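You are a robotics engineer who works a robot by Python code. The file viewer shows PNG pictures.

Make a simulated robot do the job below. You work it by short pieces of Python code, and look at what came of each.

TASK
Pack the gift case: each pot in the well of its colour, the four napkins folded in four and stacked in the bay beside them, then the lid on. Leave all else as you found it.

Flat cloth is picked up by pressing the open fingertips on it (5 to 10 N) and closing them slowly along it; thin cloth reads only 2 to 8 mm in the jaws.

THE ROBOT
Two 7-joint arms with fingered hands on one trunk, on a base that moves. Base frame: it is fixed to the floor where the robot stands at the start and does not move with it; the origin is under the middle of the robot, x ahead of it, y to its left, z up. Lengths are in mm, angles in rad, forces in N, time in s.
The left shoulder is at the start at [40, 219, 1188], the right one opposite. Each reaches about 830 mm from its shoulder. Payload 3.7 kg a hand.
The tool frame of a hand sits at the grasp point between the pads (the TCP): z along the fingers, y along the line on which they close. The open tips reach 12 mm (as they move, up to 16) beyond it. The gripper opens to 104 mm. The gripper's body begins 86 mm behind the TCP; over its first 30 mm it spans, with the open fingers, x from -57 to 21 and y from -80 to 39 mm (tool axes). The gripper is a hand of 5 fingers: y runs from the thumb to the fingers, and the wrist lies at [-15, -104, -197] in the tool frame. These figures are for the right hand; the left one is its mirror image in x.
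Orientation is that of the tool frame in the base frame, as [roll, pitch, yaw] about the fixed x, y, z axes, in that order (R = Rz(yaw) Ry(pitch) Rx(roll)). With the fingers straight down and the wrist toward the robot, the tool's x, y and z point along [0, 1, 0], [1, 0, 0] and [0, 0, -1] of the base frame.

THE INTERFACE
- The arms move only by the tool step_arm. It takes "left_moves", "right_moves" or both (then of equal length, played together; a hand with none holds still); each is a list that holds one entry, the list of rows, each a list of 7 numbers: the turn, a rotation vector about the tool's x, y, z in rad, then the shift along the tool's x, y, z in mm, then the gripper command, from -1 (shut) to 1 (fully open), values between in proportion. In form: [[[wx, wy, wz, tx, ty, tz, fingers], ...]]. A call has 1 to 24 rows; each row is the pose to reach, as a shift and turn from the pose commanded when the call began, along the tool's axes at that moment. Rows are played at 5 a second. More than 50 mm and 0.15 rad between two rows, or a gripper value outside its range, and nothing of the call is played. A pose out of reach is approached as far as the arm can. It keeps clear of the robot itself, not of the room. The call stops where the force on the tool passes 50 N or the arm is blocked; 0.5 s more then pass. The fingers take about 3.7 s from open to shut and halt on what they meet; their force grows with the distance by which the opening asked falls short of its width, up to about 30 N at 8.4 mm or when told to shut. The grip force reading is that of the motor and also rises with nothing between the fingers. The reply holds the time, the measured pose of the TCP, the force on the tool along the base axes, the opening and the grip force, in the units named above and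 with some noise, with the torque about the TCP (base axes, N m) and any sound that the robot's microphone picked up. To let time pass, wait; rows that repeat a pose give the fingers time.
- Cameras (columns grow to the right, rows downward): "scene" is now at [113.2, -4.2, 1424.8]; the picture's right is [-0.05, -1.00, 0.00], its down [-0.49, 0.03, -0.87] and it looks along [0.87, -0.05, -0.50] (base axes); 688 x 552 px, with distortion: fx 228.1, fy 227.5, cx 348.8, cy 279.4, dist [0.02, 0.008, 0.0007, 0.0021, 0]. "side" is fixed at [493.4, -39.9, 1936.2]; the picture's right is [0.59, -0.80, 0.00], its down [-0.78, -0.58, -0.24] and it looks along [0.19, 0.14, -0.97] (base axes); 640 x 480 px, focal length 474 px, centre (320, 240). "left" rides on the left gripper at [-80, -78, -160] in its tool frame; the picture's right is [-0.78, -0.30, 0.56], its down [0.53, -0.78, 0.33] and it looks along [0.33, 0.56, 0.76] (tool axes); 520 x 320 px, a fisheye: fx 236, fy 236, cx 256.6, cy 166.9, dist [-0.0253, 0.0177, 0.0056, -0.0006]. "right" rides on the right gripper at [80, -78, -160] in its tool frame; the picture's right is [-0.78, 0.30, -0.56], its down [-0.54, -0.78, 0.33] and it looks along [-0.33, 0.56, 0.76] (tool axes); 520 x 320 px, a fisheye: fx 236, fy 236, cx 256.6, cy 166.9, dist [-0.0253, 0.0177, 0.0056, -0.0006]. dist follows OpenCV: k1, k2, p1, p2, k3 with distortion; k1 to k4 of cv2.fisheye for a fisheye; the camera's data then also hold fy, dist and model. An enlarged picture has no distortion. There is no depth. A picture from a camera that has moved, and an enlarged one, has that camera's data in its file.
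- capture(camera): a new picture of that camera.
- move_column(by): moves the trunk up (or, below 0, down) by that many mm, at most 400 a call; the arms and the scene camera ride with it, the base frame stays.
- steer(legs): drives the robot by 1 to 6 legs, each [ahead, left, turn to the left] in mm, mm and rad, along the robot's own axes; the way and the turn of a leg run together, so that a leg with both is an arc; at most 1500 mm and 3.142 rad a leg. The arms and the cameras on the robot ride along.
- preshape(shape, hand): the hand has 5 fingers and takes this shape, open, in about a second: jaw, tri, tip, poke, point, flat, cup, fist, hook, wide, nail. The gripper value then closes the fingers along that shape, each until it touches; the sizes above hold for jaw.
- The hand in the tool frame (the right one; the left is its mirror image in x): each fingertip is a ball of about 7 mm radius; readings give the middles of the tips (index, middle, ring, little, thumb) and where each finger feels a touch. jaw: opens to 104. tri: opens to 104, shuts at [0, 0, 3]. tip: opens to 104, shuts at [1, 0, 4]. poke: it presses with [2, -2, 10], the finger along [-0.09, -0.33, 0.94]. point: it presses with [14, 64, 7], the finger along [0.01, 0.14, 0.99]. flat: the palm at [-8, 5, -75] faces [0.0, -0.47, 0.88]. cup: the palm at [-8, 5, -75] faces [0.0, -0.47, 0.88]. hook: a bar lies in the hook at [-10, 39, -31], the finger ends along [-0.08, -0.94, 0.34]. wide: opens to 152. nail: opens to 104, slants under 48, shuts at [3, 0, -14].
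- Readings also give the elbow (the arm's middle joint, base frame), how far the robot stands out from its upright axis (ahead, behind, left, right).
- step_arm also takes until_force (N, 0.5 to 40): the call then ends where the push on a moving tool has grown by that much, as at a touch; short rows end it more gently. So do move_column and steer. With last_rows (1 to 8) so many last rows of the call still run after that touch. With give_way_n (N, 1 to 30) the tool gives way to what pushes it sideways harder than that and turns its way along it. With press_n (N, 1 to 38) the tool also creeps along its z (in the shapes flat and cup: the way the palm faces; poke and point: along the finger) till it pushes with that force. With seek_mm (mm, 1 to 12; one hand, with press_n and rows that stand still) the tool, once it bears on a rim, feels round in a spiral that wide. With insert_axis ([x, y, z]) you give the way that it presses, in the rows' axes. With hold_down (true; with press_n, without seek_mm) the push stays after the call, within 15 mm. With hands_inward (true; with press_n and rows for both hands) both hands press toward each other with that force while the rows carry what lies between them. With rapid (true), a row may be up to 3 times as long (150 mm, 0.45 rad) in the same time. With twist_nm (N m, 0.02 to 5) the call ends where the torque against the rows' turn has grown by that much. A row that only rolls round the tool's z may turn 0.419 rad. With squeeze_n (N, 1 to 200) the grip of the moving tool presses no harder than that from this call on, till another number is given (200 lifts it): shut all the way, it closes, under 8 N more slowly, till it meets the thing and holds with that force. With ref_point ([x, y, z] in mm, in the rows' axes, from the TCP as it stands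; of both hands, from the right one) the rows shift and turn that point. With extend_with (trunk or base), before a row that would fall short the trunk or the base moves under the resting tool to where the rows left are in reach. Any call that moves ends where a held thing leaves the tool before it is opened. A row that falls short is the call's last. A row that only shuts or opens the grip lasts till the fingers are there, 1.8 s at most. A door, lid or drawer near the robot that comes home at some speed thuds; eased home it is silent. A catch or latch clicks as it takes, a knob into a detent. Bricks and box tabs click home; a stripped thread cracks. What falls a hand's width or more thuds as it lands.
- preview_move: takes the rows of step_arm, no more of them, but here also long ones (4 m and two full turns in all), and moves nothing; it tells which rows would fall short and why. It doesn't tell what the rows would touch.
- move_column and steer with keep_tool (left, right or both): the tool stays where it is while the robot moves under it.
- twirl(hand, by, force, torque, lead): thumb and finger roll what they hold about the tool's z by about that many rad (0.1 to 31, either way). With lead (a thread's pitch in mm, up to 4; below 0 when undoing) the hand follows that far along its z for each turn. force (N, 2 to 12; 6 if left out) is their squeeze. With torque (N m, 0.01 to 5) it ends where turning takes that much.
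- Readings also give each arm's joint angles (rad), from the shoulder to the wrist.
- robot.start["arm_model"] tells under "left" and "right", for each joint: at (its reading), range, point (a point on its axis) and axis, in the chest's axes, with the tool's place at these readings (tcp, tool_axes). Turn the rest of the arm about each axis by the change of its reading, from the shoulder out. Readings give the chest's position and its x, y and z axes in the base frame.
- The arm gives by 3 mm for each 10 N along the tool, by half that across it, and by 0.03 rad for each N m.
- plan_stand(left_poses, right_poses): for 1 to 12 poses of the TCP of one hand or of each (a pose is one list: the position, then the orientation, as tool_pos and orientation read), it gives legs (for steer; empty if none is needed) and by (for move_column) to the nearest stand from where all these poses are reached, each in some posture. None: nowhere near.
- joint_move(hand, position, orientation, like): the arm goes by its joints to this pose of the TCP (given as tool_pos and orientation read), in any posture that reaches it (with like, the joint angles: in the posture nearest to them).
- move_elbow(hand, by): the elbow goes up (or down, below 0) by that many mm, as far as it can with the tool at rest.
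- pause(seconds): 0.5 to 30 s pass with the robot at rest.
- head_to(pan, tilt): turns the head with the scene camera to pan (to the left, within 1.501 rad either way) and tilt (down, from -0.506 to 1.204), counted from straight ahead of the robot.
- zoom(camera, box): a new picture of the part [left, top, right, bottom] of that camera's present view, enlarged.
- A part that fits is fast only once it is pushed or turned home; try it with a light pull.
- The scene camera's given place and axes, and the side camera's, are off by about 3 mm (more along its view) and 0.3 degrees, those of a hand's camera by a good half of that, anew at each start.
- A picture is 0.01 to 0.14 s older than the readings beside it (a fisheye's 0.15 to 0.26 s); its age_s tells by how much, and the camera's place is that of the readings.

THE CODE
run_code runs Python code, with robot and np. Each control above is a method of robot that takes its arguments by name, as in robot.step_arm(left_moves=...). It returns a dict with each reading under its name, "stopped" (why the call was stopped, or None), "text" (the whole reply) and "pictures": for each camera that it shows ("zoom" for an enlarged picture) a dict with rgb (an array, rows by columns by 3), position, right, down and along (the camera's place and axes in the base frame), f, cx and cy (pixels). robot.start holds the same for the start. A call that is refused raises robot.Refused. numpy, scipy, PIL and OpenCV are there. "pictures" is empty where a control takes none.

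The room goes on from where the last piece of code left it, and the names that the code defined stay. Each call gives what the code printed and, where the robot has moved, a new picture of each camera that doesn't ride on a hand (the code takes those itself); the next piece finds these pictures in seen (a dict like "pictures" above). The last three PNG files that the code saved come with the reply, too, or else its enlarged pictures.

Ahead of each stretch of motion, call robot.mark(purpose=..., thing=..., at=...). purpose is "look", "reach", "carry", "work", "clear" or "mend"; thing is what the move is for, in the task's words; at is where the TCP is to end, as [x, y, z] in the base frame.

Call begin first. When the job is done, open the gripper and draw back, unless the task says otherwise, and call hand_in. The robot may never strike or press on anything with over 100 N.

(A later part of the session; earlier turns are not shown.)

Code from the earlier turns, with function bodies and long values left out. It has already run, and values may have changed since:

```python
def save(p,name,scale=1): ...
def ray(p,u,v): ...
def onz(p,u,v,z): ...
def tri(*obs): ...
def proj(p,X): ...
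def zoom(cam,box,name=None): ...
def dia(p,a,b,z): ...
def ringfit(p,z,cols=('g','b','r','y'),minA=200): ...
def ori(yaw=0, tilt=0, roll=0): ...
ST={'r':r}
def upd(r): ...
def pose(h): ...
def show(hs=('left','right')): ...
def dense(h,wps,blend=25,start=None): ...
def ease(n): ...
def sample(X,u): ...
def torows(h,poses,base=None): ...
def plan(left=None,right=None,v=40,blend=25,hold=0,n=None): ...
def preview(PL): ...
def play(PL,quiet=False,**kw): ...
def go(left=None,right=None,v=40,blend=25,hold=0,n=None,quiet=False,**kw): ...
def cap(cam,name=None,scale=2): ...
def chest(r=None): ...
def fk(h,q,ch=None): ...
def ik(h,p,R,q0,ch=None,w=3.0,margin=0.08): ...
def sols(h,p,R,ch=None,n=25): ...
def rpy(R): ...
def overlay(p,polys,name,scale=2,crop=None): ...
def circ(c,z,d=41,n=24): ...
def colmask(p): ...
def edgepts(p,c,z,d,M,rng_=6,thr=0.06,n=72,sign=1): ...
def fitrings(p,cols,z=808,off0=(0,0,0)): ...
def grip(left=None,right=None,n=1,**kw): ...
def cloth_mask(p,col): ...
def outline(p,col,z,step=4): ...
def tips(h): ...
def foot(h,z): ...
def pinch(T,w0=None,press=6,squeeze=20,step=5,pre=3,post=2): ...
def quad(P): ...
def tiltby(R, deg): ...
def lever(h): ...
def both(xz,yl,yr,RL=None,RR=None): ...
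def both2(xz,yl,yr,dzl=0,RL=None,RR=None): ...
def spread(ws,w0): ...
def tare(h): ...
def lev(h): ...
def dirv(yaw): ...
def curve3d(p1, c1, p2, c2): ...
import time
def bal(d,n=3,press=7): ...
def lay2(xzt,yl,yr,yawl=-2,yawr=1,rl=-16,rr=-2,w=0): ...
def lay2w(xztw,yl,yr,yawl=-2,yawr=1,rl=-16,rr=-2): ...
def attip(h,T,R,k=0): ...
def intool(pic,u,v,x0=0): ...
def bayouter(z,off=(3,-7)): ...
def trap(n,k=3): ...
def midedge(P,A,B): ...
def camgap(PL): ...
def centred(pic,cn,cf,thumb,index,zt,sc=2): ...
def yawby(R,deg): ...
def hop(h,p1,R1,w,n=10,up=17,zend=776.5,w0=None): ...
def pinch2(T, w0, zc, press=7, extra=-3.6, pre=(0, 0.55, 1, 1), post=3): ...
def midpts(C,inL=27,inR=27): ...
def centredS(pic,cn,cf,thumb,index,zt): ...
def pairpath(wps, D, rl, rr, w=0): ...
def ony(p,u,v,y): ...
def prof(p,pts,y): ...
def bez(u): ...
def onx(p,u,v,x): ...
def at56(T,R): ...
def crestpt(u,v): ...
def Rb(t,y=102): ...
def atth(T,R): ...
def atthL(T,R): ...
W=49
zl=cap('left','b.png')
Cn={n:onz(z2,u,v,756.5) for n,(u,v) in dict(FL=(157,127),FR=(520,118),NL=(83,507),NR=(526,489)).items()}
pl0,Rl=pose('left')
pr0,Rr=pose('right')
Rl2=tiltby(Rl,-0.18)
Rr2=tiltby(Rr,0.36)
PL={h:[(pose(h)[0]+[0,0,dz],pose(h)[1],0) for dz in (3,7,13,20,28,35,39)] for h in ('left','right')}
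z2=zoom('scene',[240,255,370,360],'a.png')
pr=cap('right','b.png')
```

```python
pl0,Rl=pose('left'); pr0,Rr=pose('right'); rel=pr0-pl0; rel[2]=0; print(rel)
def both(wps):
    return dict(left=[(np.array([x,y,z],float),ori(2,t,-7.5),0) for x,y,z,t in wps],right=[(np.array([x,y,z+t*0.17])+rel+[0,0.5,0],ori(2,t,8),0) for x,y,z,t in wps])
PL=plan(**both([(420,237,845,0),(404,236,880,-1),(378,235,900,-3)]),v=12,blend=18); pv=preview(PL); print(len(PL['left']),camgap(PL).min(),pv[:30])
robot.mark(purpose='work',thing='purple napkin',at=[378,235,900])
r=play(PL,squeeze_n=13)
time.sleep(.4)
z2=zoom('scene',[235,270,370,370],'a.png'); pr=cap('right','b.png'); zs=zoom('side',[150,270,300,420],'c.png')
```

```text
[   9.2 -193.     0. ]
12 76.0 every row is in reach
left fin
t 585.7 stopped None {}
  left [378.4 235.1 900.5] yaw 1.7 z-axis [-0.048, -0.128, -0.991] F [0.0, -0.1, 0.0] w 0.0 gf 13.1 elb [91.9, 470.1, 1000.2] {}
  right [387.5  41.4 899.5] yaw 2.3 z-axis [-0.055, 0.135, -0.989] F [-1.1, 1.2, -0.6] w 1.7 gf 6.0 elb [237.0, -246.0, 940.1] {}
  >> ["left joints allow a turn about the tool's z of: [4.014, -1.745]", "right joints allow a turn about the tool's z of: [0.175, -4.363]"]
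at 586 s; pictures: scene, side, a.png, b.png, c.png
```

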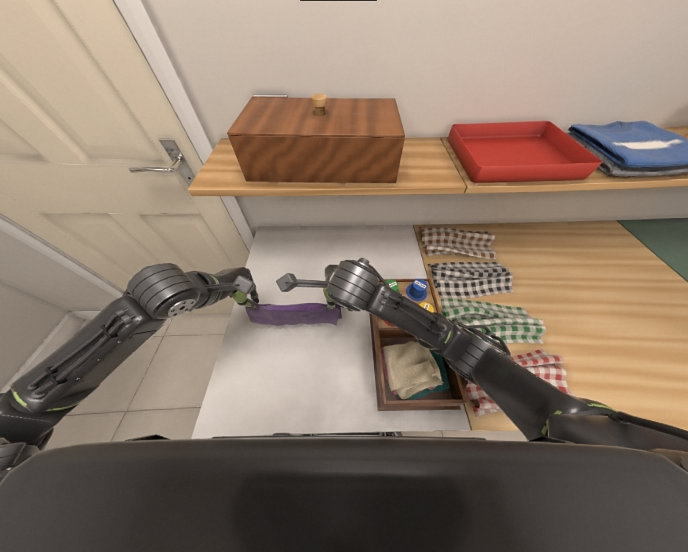

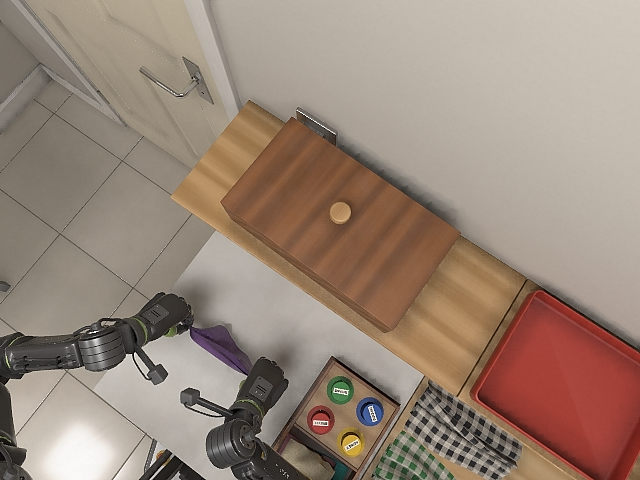

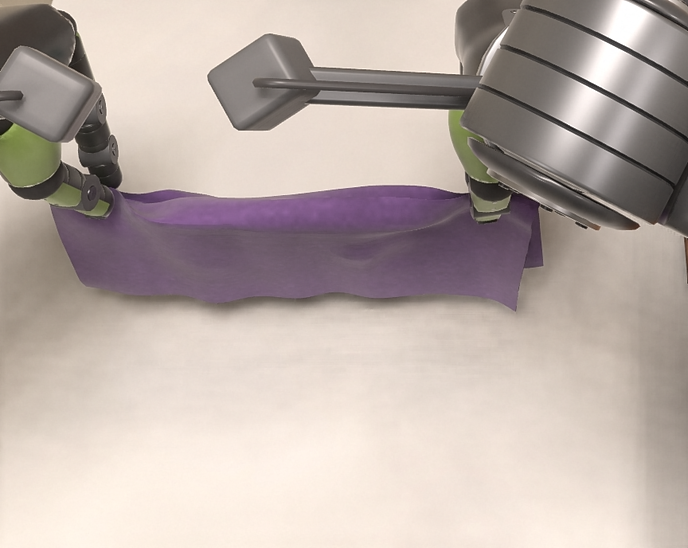

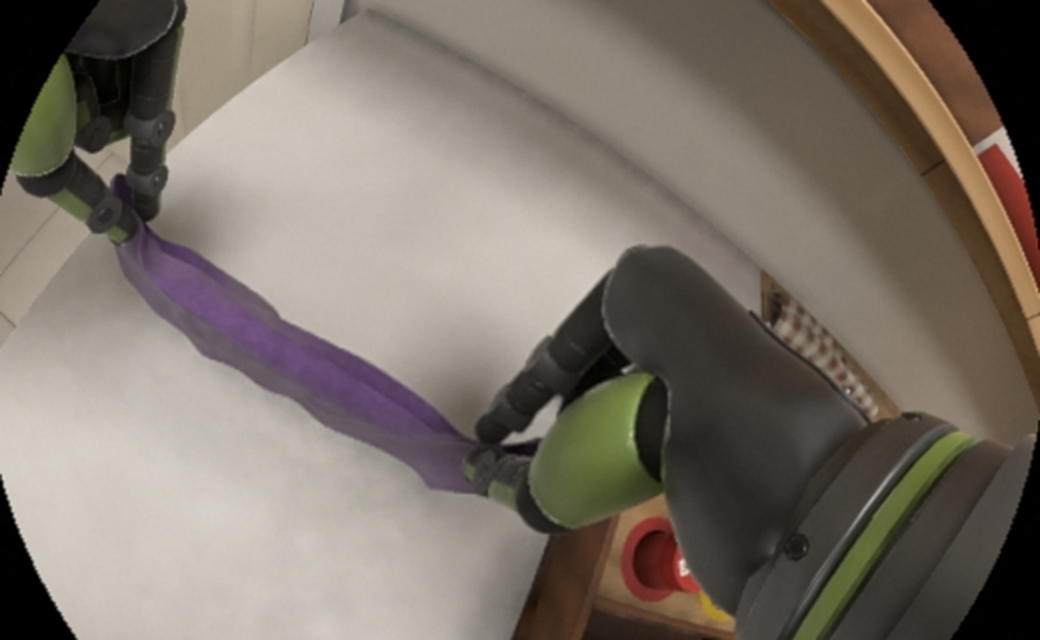

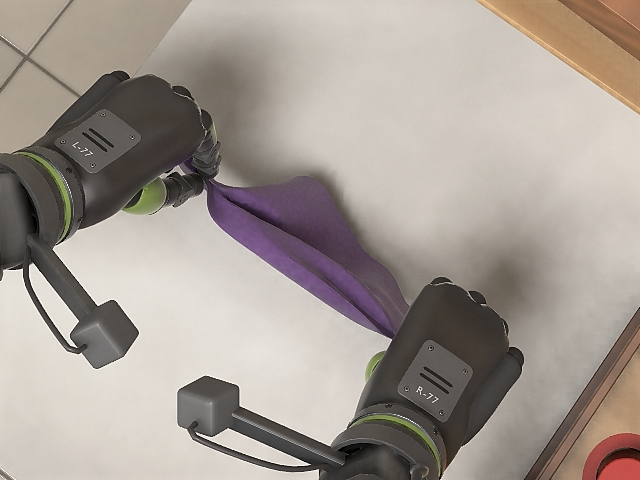

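```python
def both2(wps):
    return dict(left=[(np.array([x,y,z],float),ori(2,t,-8),0) for x,y,z,t in wps],right=[(np.array([x,y,z+t*0.17])+rel+[0,0.5,0],ori(2,t,8),0) for x,y,z,t in wps])
for x0 in (378,400,425):
    w=[(x0,235,886,-1),(x0-18,235,868,2),(x0-95,235,794,15),(x0-112,235,783,18),(x0-128,235,779.5,20)]
    if x0>378: w=[(x0+2,235,897,-2)]+w
    PL=plan(**both2(w),v=15,blend=12); print(x0,len(PL['left']),camgap(PL).min(),preview(PL)[:260])
```

```text
378 15 78.0 every row is in reach
left fingertips at the last pose, as now bent (base frame): [[257.0, 233.0, 777.0], [228.0, 250.0, 832.0], [224.0, 267.0, 836.0], [221.0, 280.0, 839.0], [244.0, 234.0, 774.0]]
right fingertips at the last pose, as now bent (base frame): [
400 16 78.0 every row is in reach
left fingertips at the last pose, as now bent (base frame): [[279.0, 233.0, 777.0], [250.0, 251.0, 832.0], [246.0, 267.0, 836.0], [243.0, 280.0, 839.0], [266.0, 234.0, 774.0]]
right fingertips at the last pose, as now bent (base frame): [
425 18 78.0 every row is in reach
left fingertips at the last pose, as now bent (base frame): [[304.0, 233.0, 777.0], [275.0, 251.0, 832.0], [271.0, 267.0, 836.0], [268.0, 280.0, 839.0], [291.0, 234.0, 774.0]]
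right fingertips at the last pose, as now bent (base frame): [
at 586 s; pictures: scene, side
```

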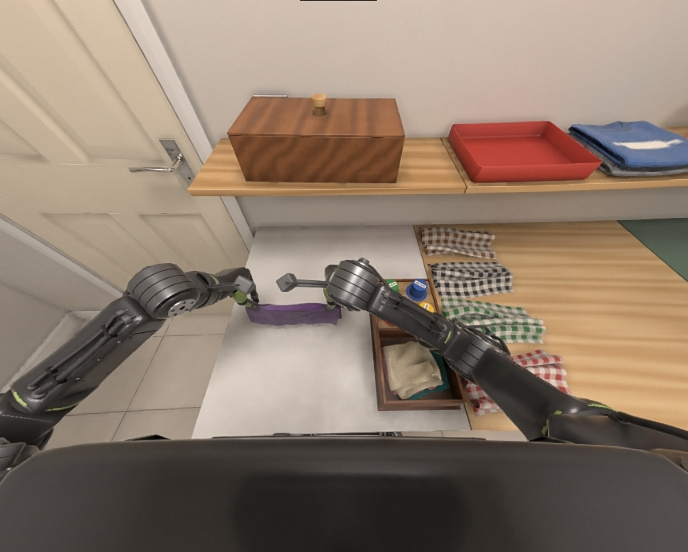

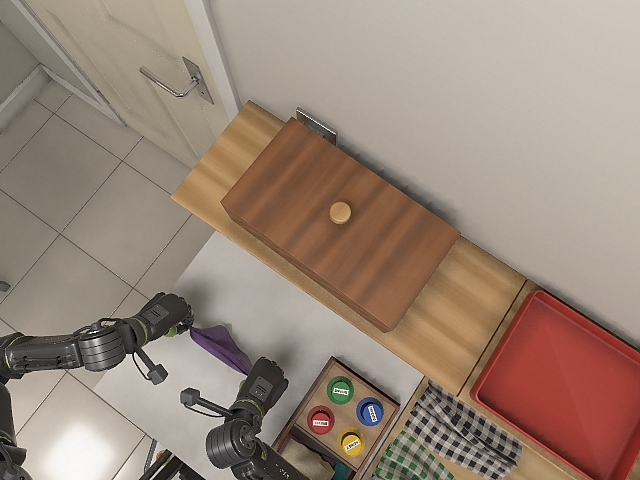

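```python
w=[(376,235,886,-1),(360,235,868,2),(285,235,794,15),(269,235,783,18),(256,235,779.5,20)]
PL=plan(**both2(w),v=15,blend=12)
ex=both2([(240,235,779,19),(220,235,780,16),(214,235,800,8)])
pv=preview({h:PL[h]+ex[h] for h in PL}); print(pv[:260])
if pv.startswith('every'):
    robot.mark(purpose='work',thing='purple napkin',at=[256,235,780])
    r=play(PL,squeeze_n=13)
    time.sleep(.4)
    zs=zoom('side',[140,300,290,450],'a.png'); z2=zoom('scene',[235,300,365,400],'b.png'); pl_=cap('left','c.png')
```

```text
left hand would fall short: row 17 (row 17: joint 4 at its end (1 is at the shoulder); short by 5.0 mm and 0.035 rad; no clear posture reaches the last pose from here; it does with the base -71.0 mm ahead and 71.0 to the left; it does with the tool turned by [
at 586 s; pictures: scene, side
```

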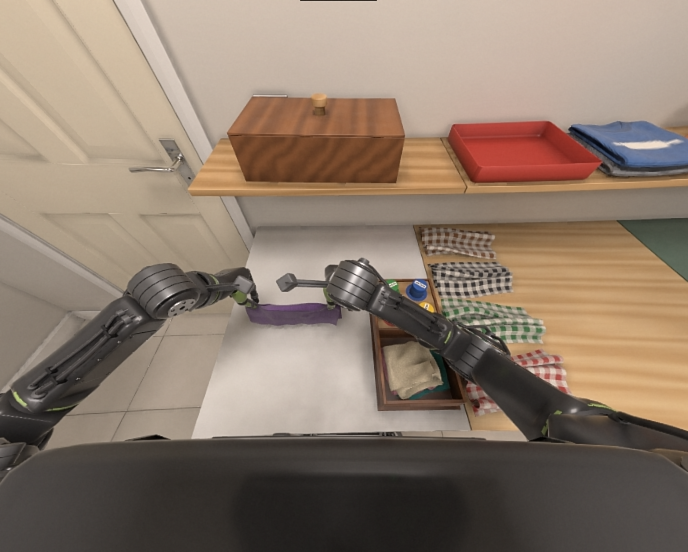

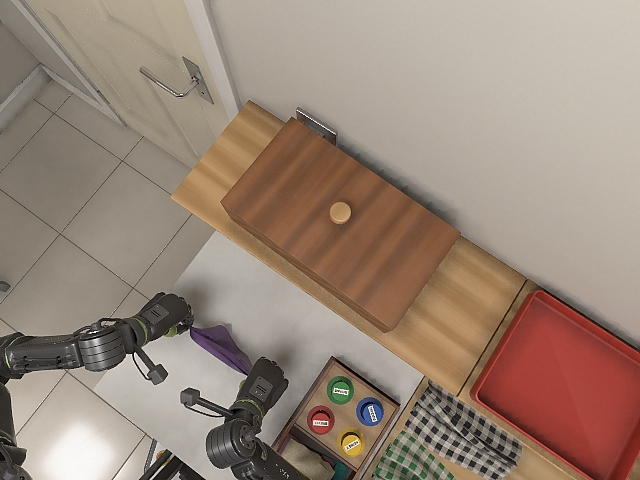

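```python
w=[(408,235,895,-2),(410,235,883,-1),(395,235,867,2),(320,235,794,15),(304,235,783,18),(290,235,779.5,20)]
PL=plan(**both2(w),v=15,blend=12)
ex=both2([(274,235,779,19),(254,235,780,16),(250,238,800,10)])
pv=preview({h:PL[h]+ex[h] for h in PL}); print(pv[:60])
if pv.startswith('every'):
    robot.mark(purpose='work',thing='purple napkin',at=[290,235,780])
    r=play(PL,squeeze_n=13)
    time.sleep(.4)
    zs=zoom('side',[140,290,290,440],'a.png'); z2=zoom('scene',[235,295,365,395],'b.png'); pl_=cap('left','c.png')
```

```text
every row is in reach
left fingertips at the last pose, as n
t 590.7 stopped None {}
  left [290.9 234.6 779.5] yaw 2.1 z-axis [0.344, -0.13, -0.93] F [0.0, -0.1, 0.3] w 0.0 gf 12.7 elb [-121.0, 414.0, 996.0] {}
  right [299.3  43.6 783. ] yaw 1.8 z-axis [0.335, 0.15, -0.93] F [-0.8, 0.6, -0.5] w 1.4 gf 5.8 elb [138.0, -296.0, 896.8] {}
  >> ["left joints allow a turn about the tool's z of: [1.047, -1.047]", "right joints allow a turn about the tool's z of: [1.047, -2.269]"]
at 591 s; pictures: scene, side, a.png, b.png, c.png
```

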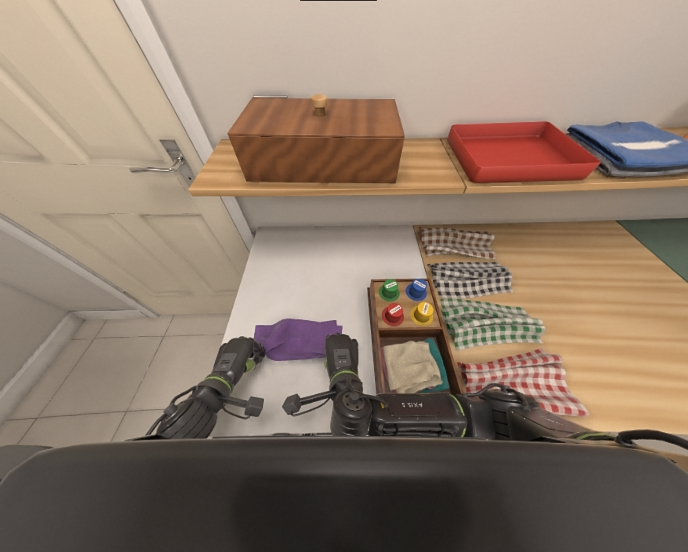

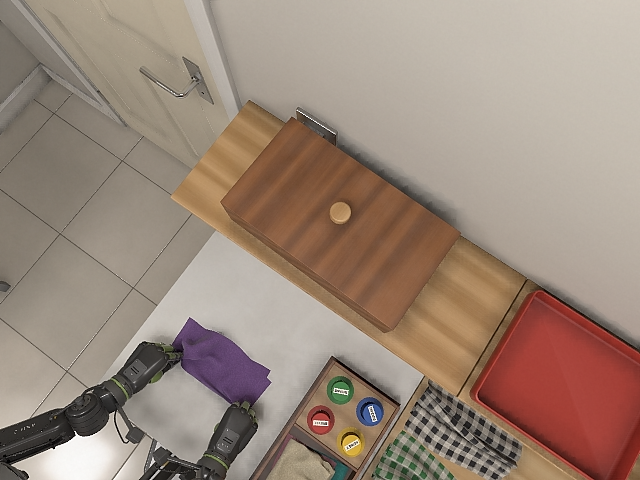

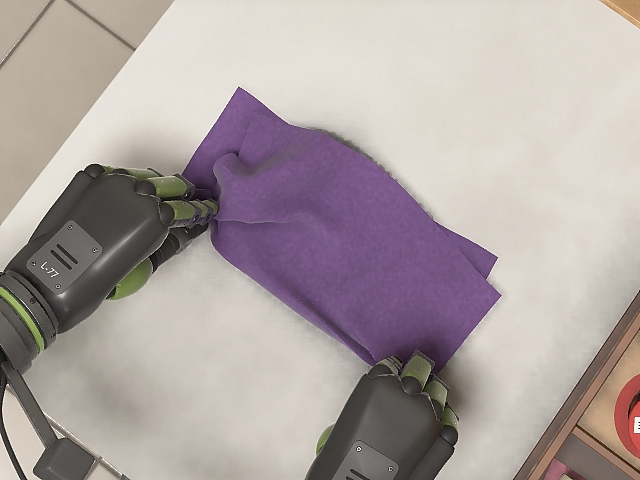

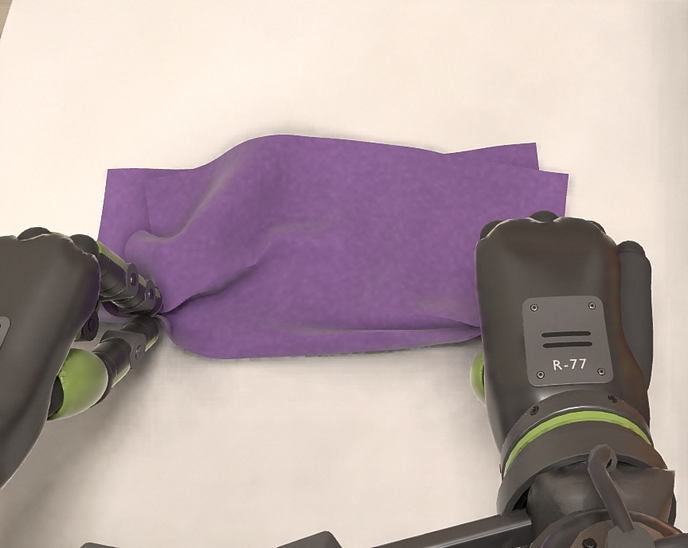

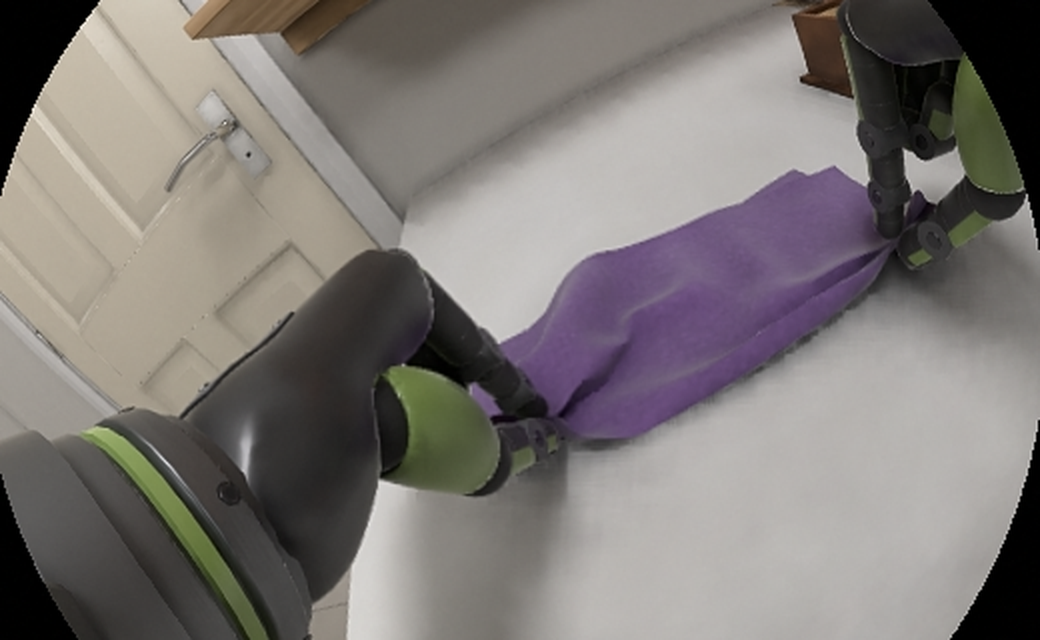

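```python
rows=[(290.5,779.5,20,9),(290,779,19.5,17),(286,778.5,19,20),(278,778.5,19,20),(268,778.5,18,20),(260,781,17,20),(256,790,15,20),(257,802,12,20),(262,812,10,20)]
PL=dict(left=[(np.array([x,234.6+max(0,z-781)*0.5,z]),ori(2,t,-8),w) for x,z,t,w in rows],right=[(np.array([x+8.5,43.6,z+(3.3 if i<1 else 1.5 if i<2 else 0.5)]),ori(2,t,8),w) for i,(x,z,t,w) in enumerate(rows)])
pv=preview(PL); print(pv[:200])
if pv.startswith('every'):
    robot.mark(purpose='clear',thing='purple napkin',at=[262,250,812])
    r=play(PL)
    time.sleep(.4)
    zs=zoom('side',[140,290,290,440],'a.png'); z2=zoom('scene',[235,295,365,395],'b.png'); pr=cap('right','c.png')
```

```text
every row is in reach
left fingertips at the last pose, as now bent (base frame): [[267.0, 247.0, 808.0], [249.0, 266.0, 868.0], [245.0, 283.0, 872.0], [243.0, 295.0, 875.0], [254.0, 249.0, 806.0]]
ri
t 593.1 stopped None {}
  left [261.3 249.1 811.7] yaw 2.2 z-axis [0.18, -0.134, -0.974] F [-0.2, 0.0, 0.3] w 22.3 gf 0.0 elb [-100.0, 466.0, 1045.1] {}
  right [270.8  43.5 812.4] yaw 1.9 z-axis [0.165, 0.146, -0.975] F [-0.9, 0.6, -0.3] w 20.0 gf 0.1 elb [136.0, -284.0, 893.1] {}
  >> ["left joints allow a turn about the tool's z of: [0.698, 0.0]", "right joints allow a turn about the tool's z of: [0.873, -2.269]"]
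at 593 s; pictures: scene, side, a.png, b.png, c.png
```

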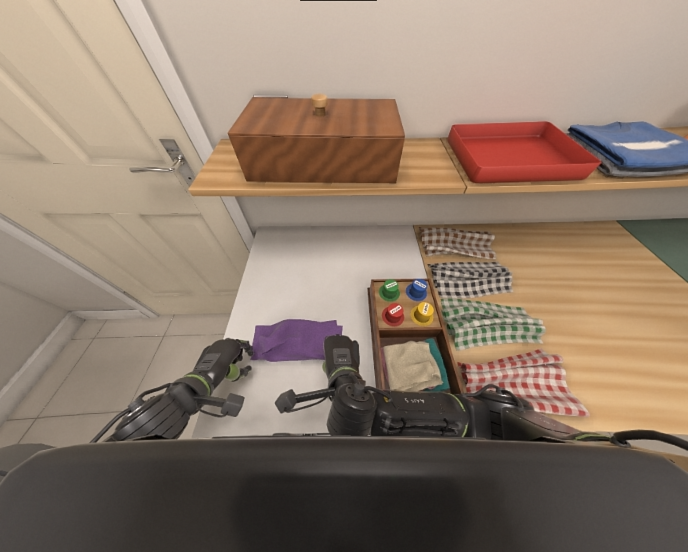

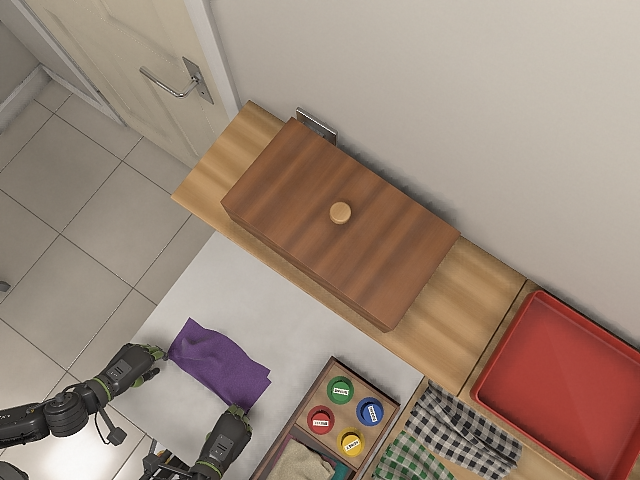

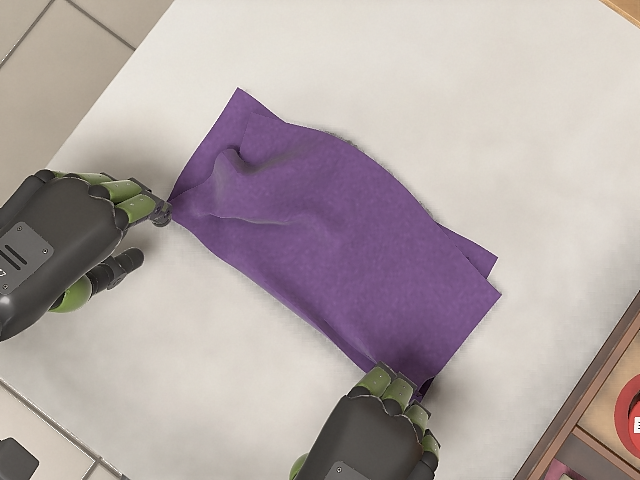

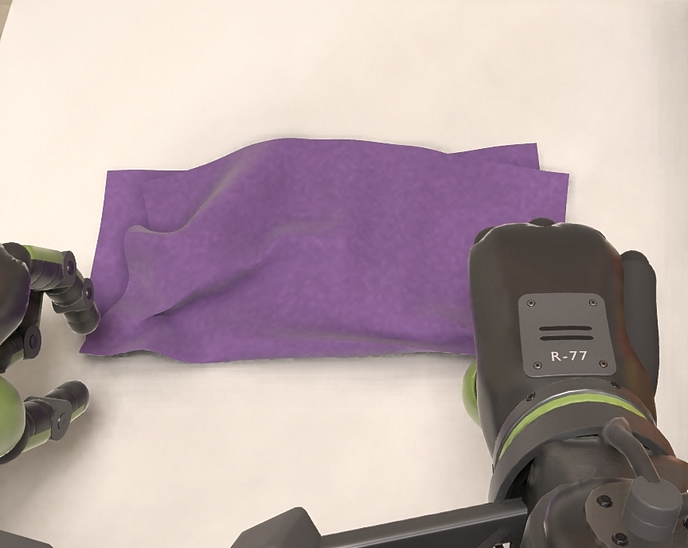

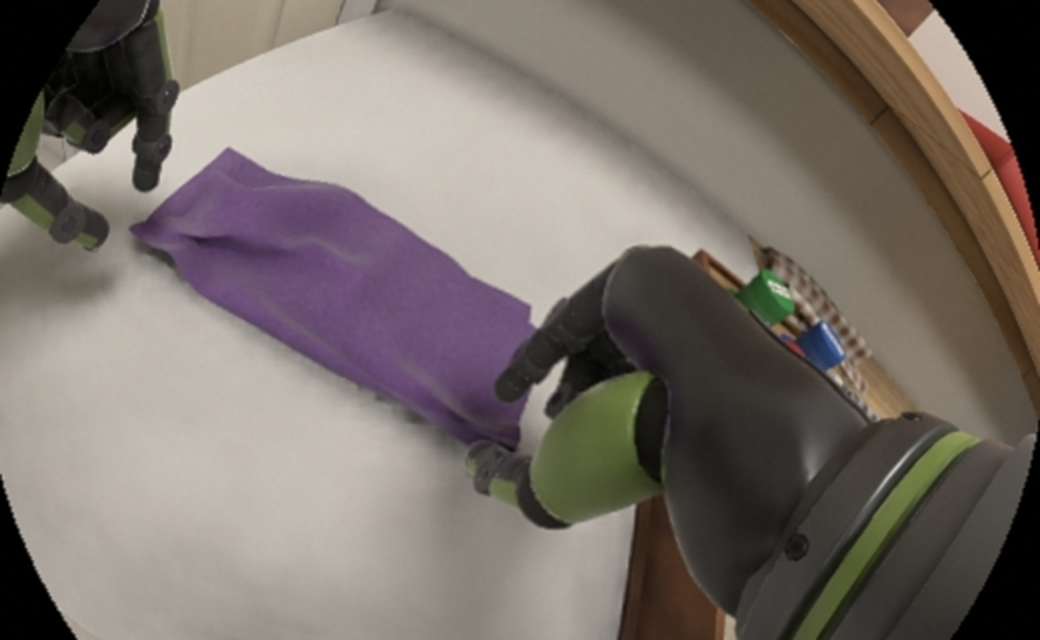

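```python
for n,(u,v,z) in dict(BL=(107,171,756.5),TL=(145,180,759),BR=(537,144,756.5),TR=(569,174,758),foldL=(80,352,760),foldM=(330,357,760),farM=(330,141,760)).items(): print('scene',n,onz(z2,u,v,z).round(1))
for n,(u,v,z) in dict(BL=(229,149,761),BR=(530,306,761),foldL=(131,229,764),foldR=(517,449,764),foldM=(300,355,764),farM=(390,215,763)).items(): print('right',n,onz(pr,u/2,v/2,z).round(1))
zb=zoom('scene',[360,315,475,415],'a.png'); zc=zoom('side',[245,400,365,480],'b.png')
```

```text
scene BL [377.7 280.2 756.5]
scene TL [371.2 256.6 759. ]
scene BR [394.8  38.9 756.5]
scene TR [375.8  20.2 758. ]
scene foldL [276.5 268.5 760. ]
scene foldM [274.3 140.4 760. ]
scene farM [394.7 156.4 760. ]
right BL [379.  267.3 761. ]
right BR [398.7  32.6 761. ]
right foldL [282.9 260.5 764. ]
right foldR [292.1  14.4 764. ]
right foldM [277.4 135.4 764. ]
right farM [401.4 144.6 763. ]
at 593 s; pictures: a.png, b.png
```

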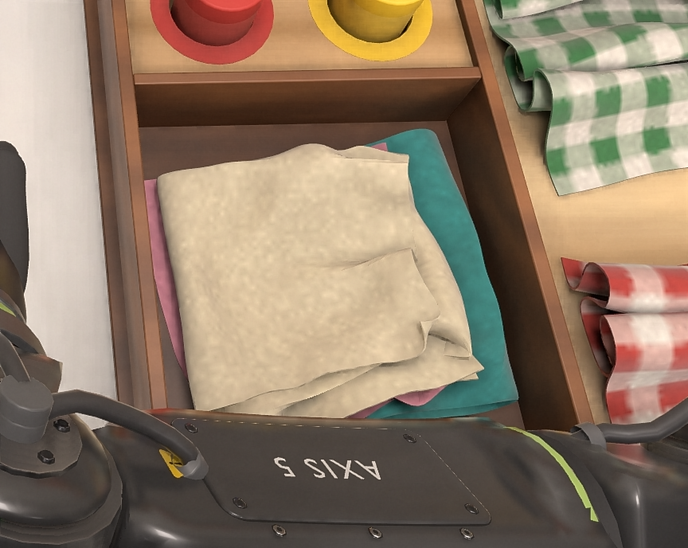

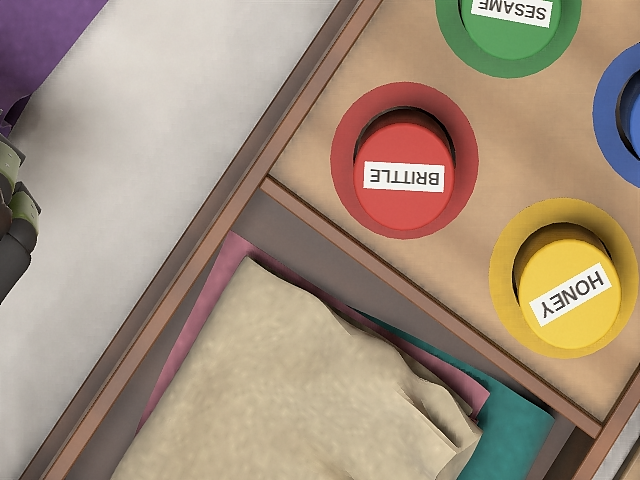

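```python
RR=tiltby(ori(92,0,0),-1.15)
pl0,Rl=pose('left'); pr0,Rr=pose('right')
PL=plan(right=[([305,90,818],ori(55,4,3),56),([335,135,800],RR,56),([336,137,779],RR,56)],left=[([290,300,826],ori(0,6,-10),20),([325,345,836],ori(0,4,-10),20)],v=34,blend=15)
pv=preview(PL); print(len(PL['left']),camgap(PL).min(),pv[:200])
if pv.startswith('every'):
    robot.mark(purpose='reach',thing='purple napkin',at=[336,137,771])
    r=play(PL); tare('right')
    p,R=pose('right')
    r=play({'right':[(np.r_[336,137,z],R,56) for z in (774,770.8,769.6,769.6,769.6)]},press_n=7.5); print(lev('right'),ST['r']['right_fingertips'])
time.sleep(.3)
z2=zoom('scene',[235,295,365,395],'a.png'); pr=cap('right','b.png')
```

```text
17 96.0 every row is in reach
left fingertips at the last pose, as now bent (base frame): [[342.0, 345.0, 834.0], [318.0, 362.0, 881.0], [315.0, 379.0, 886.0], [313.0, 392.0, 891.0], [307.0, 345.0, 832.0]]
ri
t 597.7 stopped None {}
  left [324.9 345.2 836.3] yaw -0.2 z-axis [0.07, -0.172, -0.983] F [-0.1, 0.0, 0.3] w 22.3 gf 0.0 elb [-43.1, 516.0, 1113.0] {}
  right [335.9 136.6 779.6] yaw 92.0 z-axis [-0.001, -0.02, -1.0] F [0.5, 0.3, -0.1] w 54.8 gf 0.1 elb [308.9, -251.9, 1022.0] {}
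  >> ["left joints allow a turn about the tool's z of: [0.175, -1.396]", "right joints allow a turn about the tool's z of: [1.745, -1.571]"]
t 599.2 stopped None {}
  right [336.  138.5 771. ] yaw 92.1 z-axis [0.001, -0.016, -1.0] F [0.2, -0.7, 8.9] w 56.5 gf 0.0 elb [305.9, -249.0, 1017.8] {}
  >> ["right joints allow a turn about the tool's z of: [1.745, -1.396]"]
(9.6, -19.4) [[0.8, 34.9, 3.8], [-7.9, -3.3, -47.1], [-25.3, -7.5, -56.2], [-36.8, -8.4, -62.0], [0.0, -35.3, 3.1]]
at 599 s; pictures: scene, side, a.png, b.png
```

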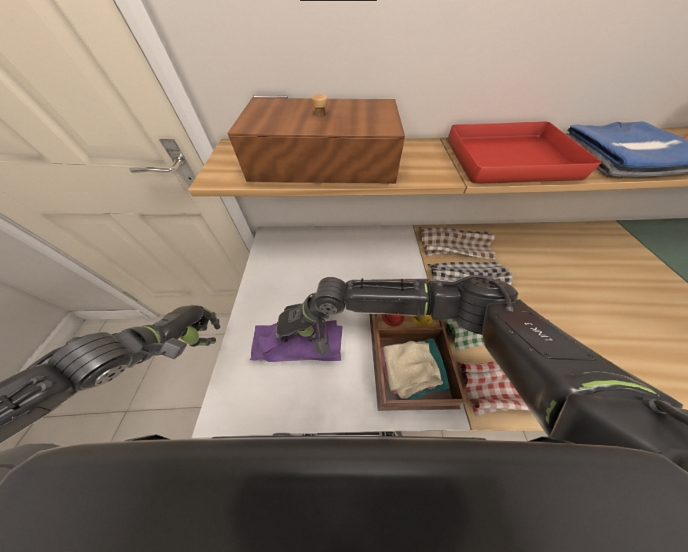

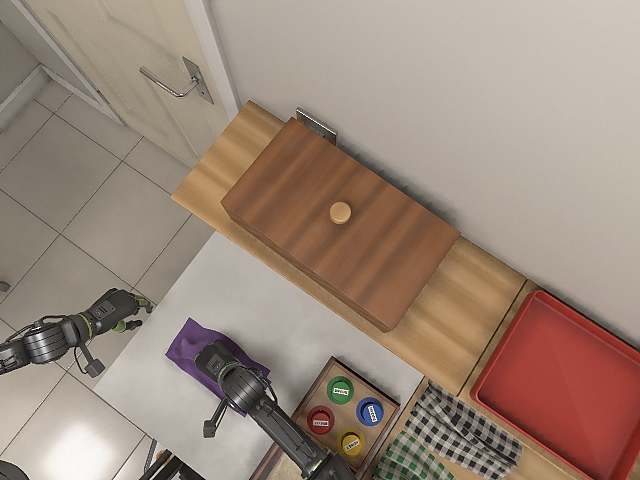

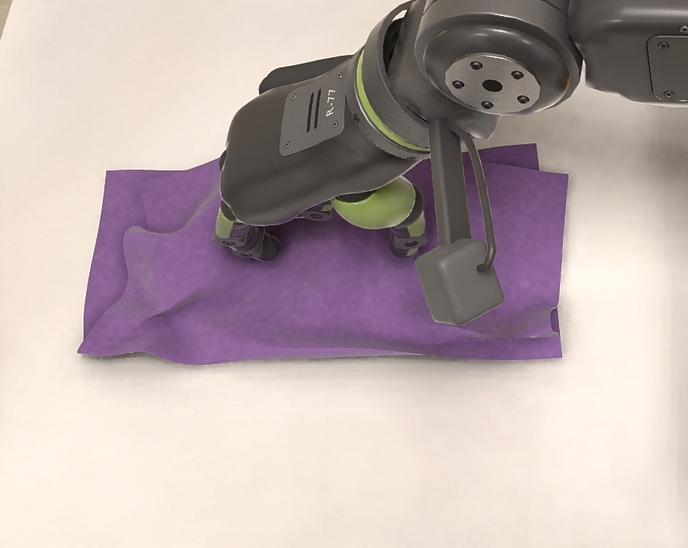

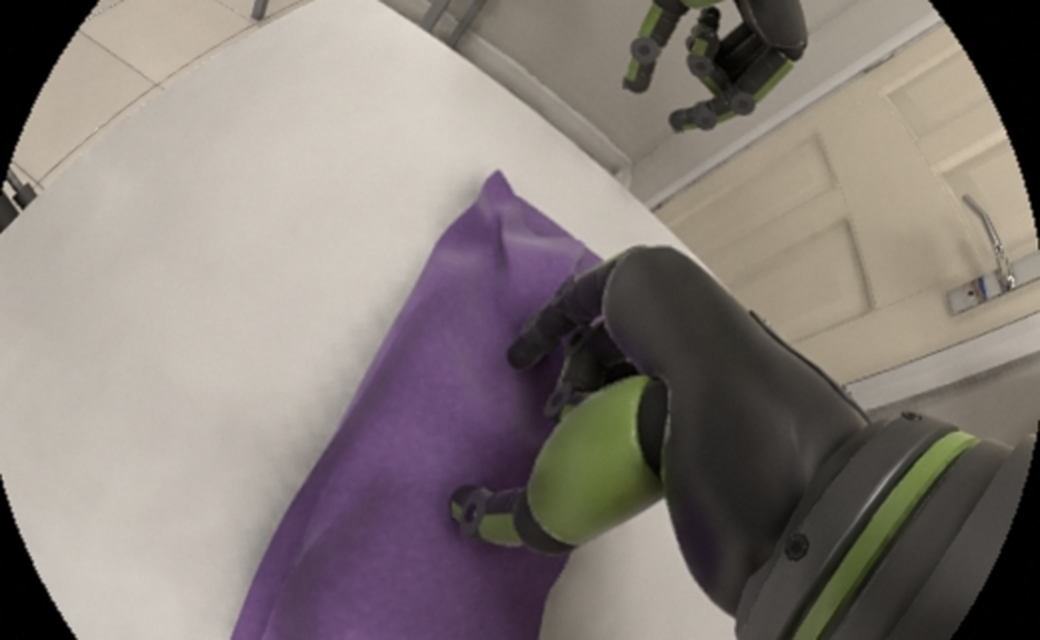

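```python
p,R=pose('right'); R2=tiltby(R,-0.22)
robot.mark(purpose='work',thing='purple napkin',at=p.tolist())
r=play({'right':[(p,R2,56)]*1+[(p,R2,0)]*14},press_n=8.5,squeeze_n=16); print(lev('right'),ST['r']['right_fingertips'])
time.sleep(.6)
z2=zoom('scene',[245,305,355,385],'a.png'); pr=cap('right','b.png')
```

```text
t 602.8 stopped None {}
  right [335.9 139.4 772.3] yaw 92.1 z-axis [0.001, -0.025, -1.0] F [-0.1, -0.3, 9.0] w 0.0 gf 15.8 elb [307.0, -247.0, 1018.9] {}
  >> ["right joints allow a turn about the tool's z of: [1.745, -1.396]"]
(8.9, -4.3) [[2.8, 5.2, 5.2], [-8.1, -4.2, -50.1], [-24.9, -7.0, -58.7], [-36.2, -7.9, -64.2], [0.2, -8.5, 4.3]]
at 603 s; pictures: scene, side, a.png, b.png
```

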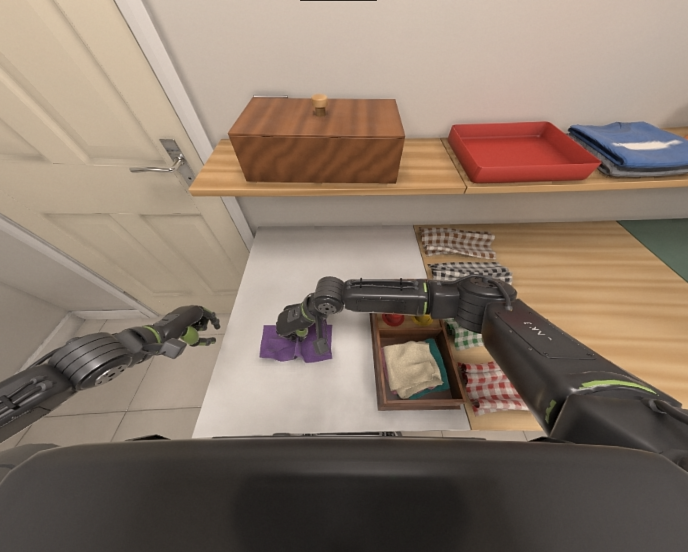

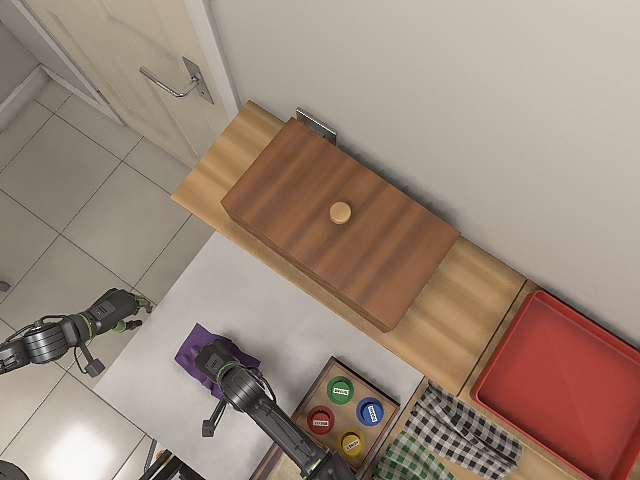

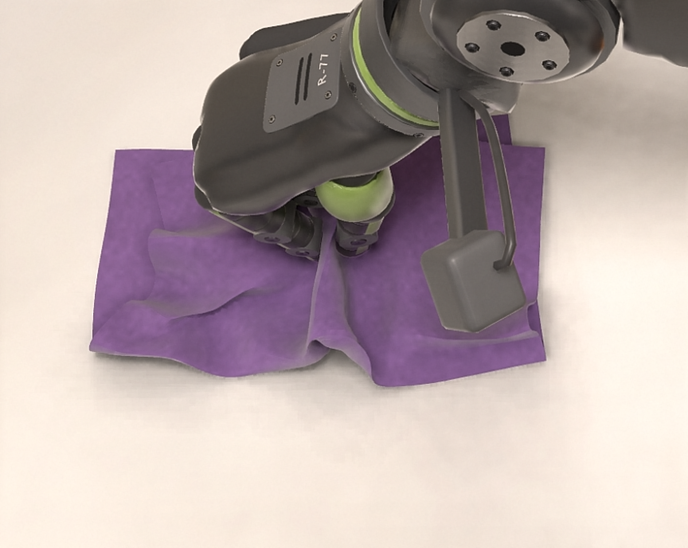

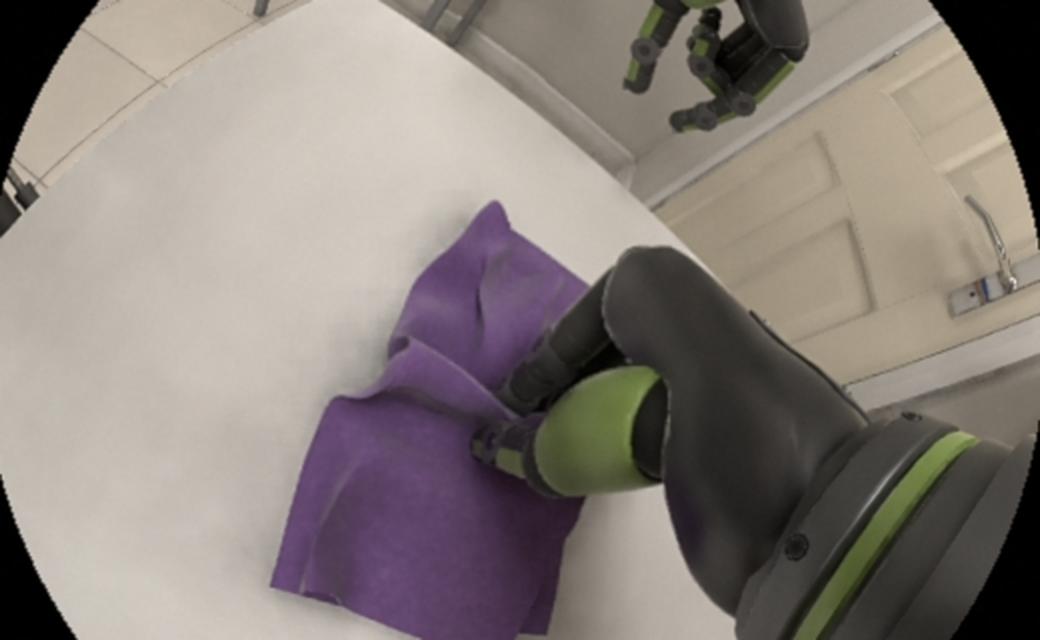

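```python
p,R=pose('right'); RR=ori(92,0,0)
PL=plan(right=[([336,139,820],R,0),([333,136,870],RR,0),([315,112,915],RR,0),([280,58,925],RR,0)],v=14,blend=22)
pv=preview(PL); print(len(PL['right']),pv[:100])
robot.mark(purpose='carry',thing='purple napkin',at=[280,58,925])
r=play(PL,squeeze_n=16)
time.sleep(.5)
z2=zoom('scene',[275,305,375,390],'a.png'); pr=cap('right','b.png'); zs=zoom('side',[170,360,270,450],'c.png')
```

```text
18 every row is in reach
right fingertips at the last pose, as now bent (base frame): [[277.0, 62.0, 91
t 607.0 stopped None {}
  right [279.4  56.  920.3] yaw 91.8 z-axis [-0.005, 0.0, -1.0] F [0.5, 0.6, -0.5] w 0.0 gf 16.2 elb [313.0, -340.0, 1081.0] {}
  >> ["right joints allow a turn about the tool's z of: [2.443, -3.316]"]
at 607 s; pictures: scene, side, a.png, b.png, c.png
```

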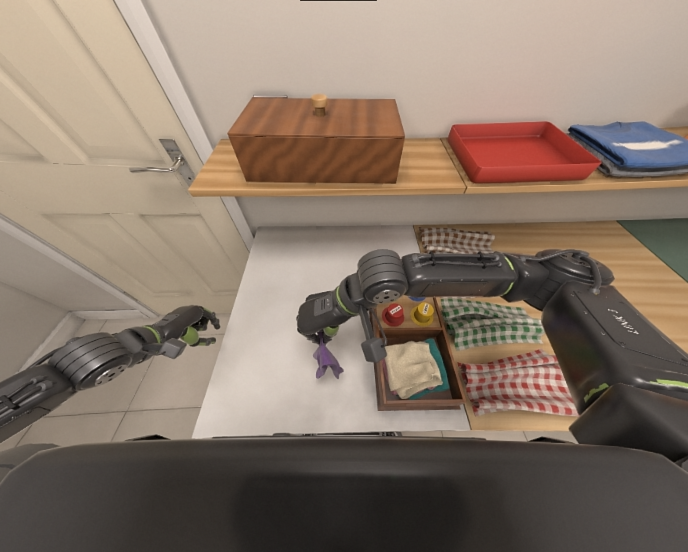

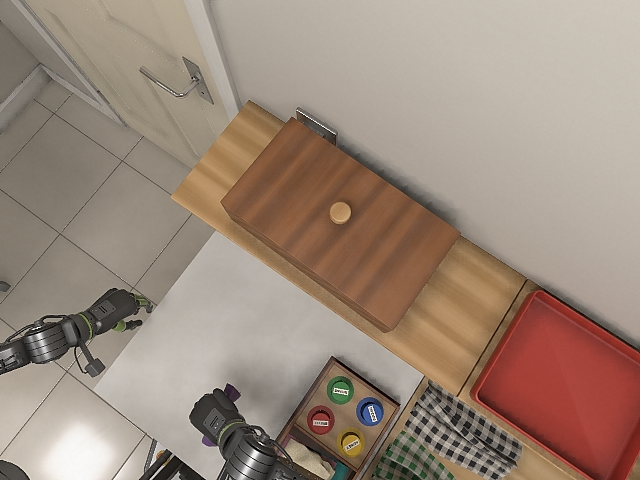

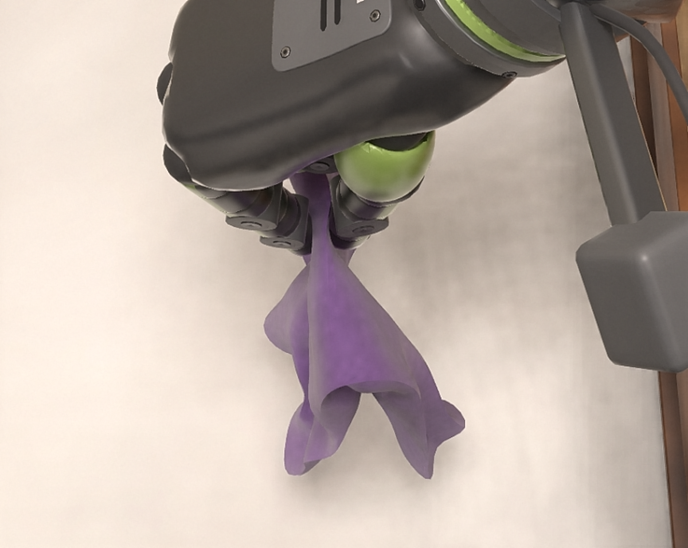

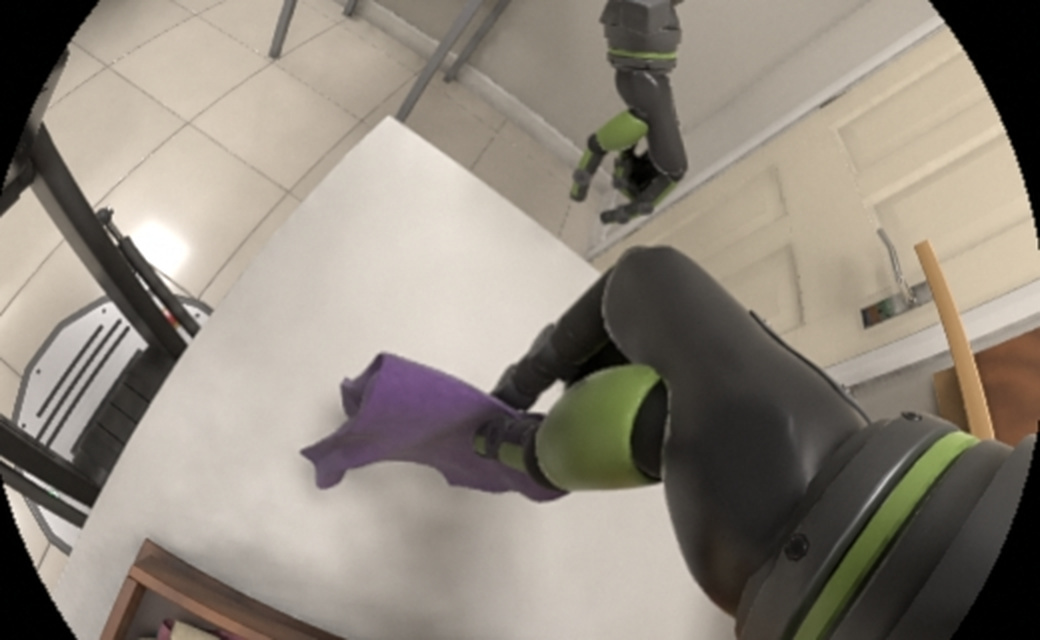

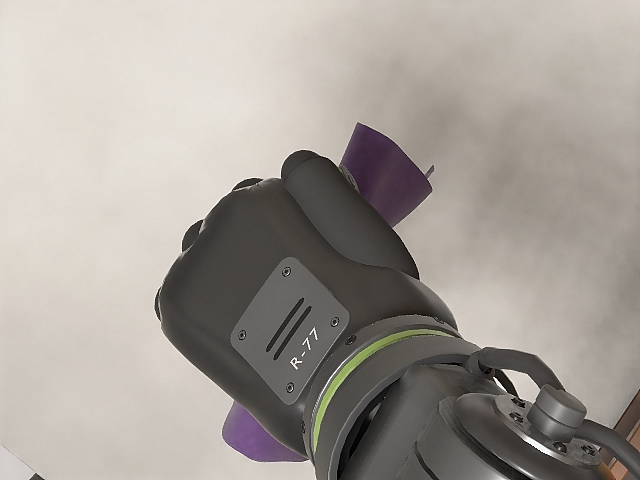

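```python
zb=zoom('scene',[360,315,475,415],'a.png'); zc2=zoom('side',[245,400,365,480])
zb_old=zb
print('far-left',tri((zb,158,176),(zc,247,256)))
print('far-right',tri((zb,408,156),(zc,482,432)))
print('far hump',tri((zb,318,144),(zc,372,330)))
print('pleat',tri((zb,414,249),(zc,455,455)))
print('pink FL',tri((zb,145,181),(zc,233,233)))
```

```text
far-left (array([308.15, -93.7 , 773.7 ]), array([1.57, 1.57]))
far-right (array([ 313.88, -214.7 ,  786.92]), array([0.72, 0.72]))
far hump (array([ 317.42, -160.23,  799.21]), array([7.1, 7.1]))
pleat (array([ 287.9 , -224.37,  727.33]), array([4.28, 4.28]))
pink FL (array([309.73, -86.09, 763.02]), array([0.92, 0.92]))
at 607 s; pictures: a.png
```

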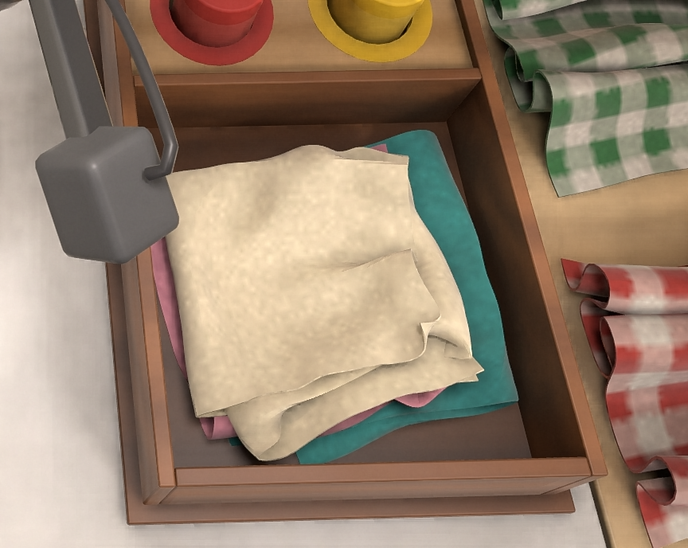

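```python
def Rc(t): return ori(93,t,0)
wp=[([262,-10,898],Rc(-2),0),([256,-60,869],Rc(-4),0),([256,-105,853],Rc(-6),0),([256,-140,841],Rc(-8),0),([256,-175,831],Rc(-9),0),([257,-210,822],Rc(-10),0)]
PL=plan(right=wp,v=17,blend=18); pv=preview(PL); print(len(PL['right']),pv[:200])
if pv.startswith('every'):
    robot.mark(purpose='carry',thing='purple napkin',at=[257,-210,822])
    r=play(PL,squeeze_n=16)
    time.sleep(.4)
    zb=zoom('scene',[360,315,475,415],'a.png'); pr=cap('right','b.png'); zs=zoom('side',[245,400,365,480],'c.png')
```

```text
19 every row is in reach
right fingertips at the last pose, as now bent (base frame): [[256.0, -205.0, 816.0], [265.0, -201.0, 880.0], [282.0, -201.0, 887.0], [294.0, -202.0, 893.0], [259.0, -218.0, 819.
t 612.0 stopped None {}
  right [ 258.4 -209.9  821.5] yaw 93.2 z-axis [0.017, -0.169, -0.985] F [0.3, 0.2, -0.4] w 0.0 gf 16.2 elb [134.9, -517.1, 1132.2] {}
  >> ["right joints allow a turn about the tool's z of: [0.698, -3.84]"]
at 612 s; pictures: scene, side, a.png, b.png, c.png
```

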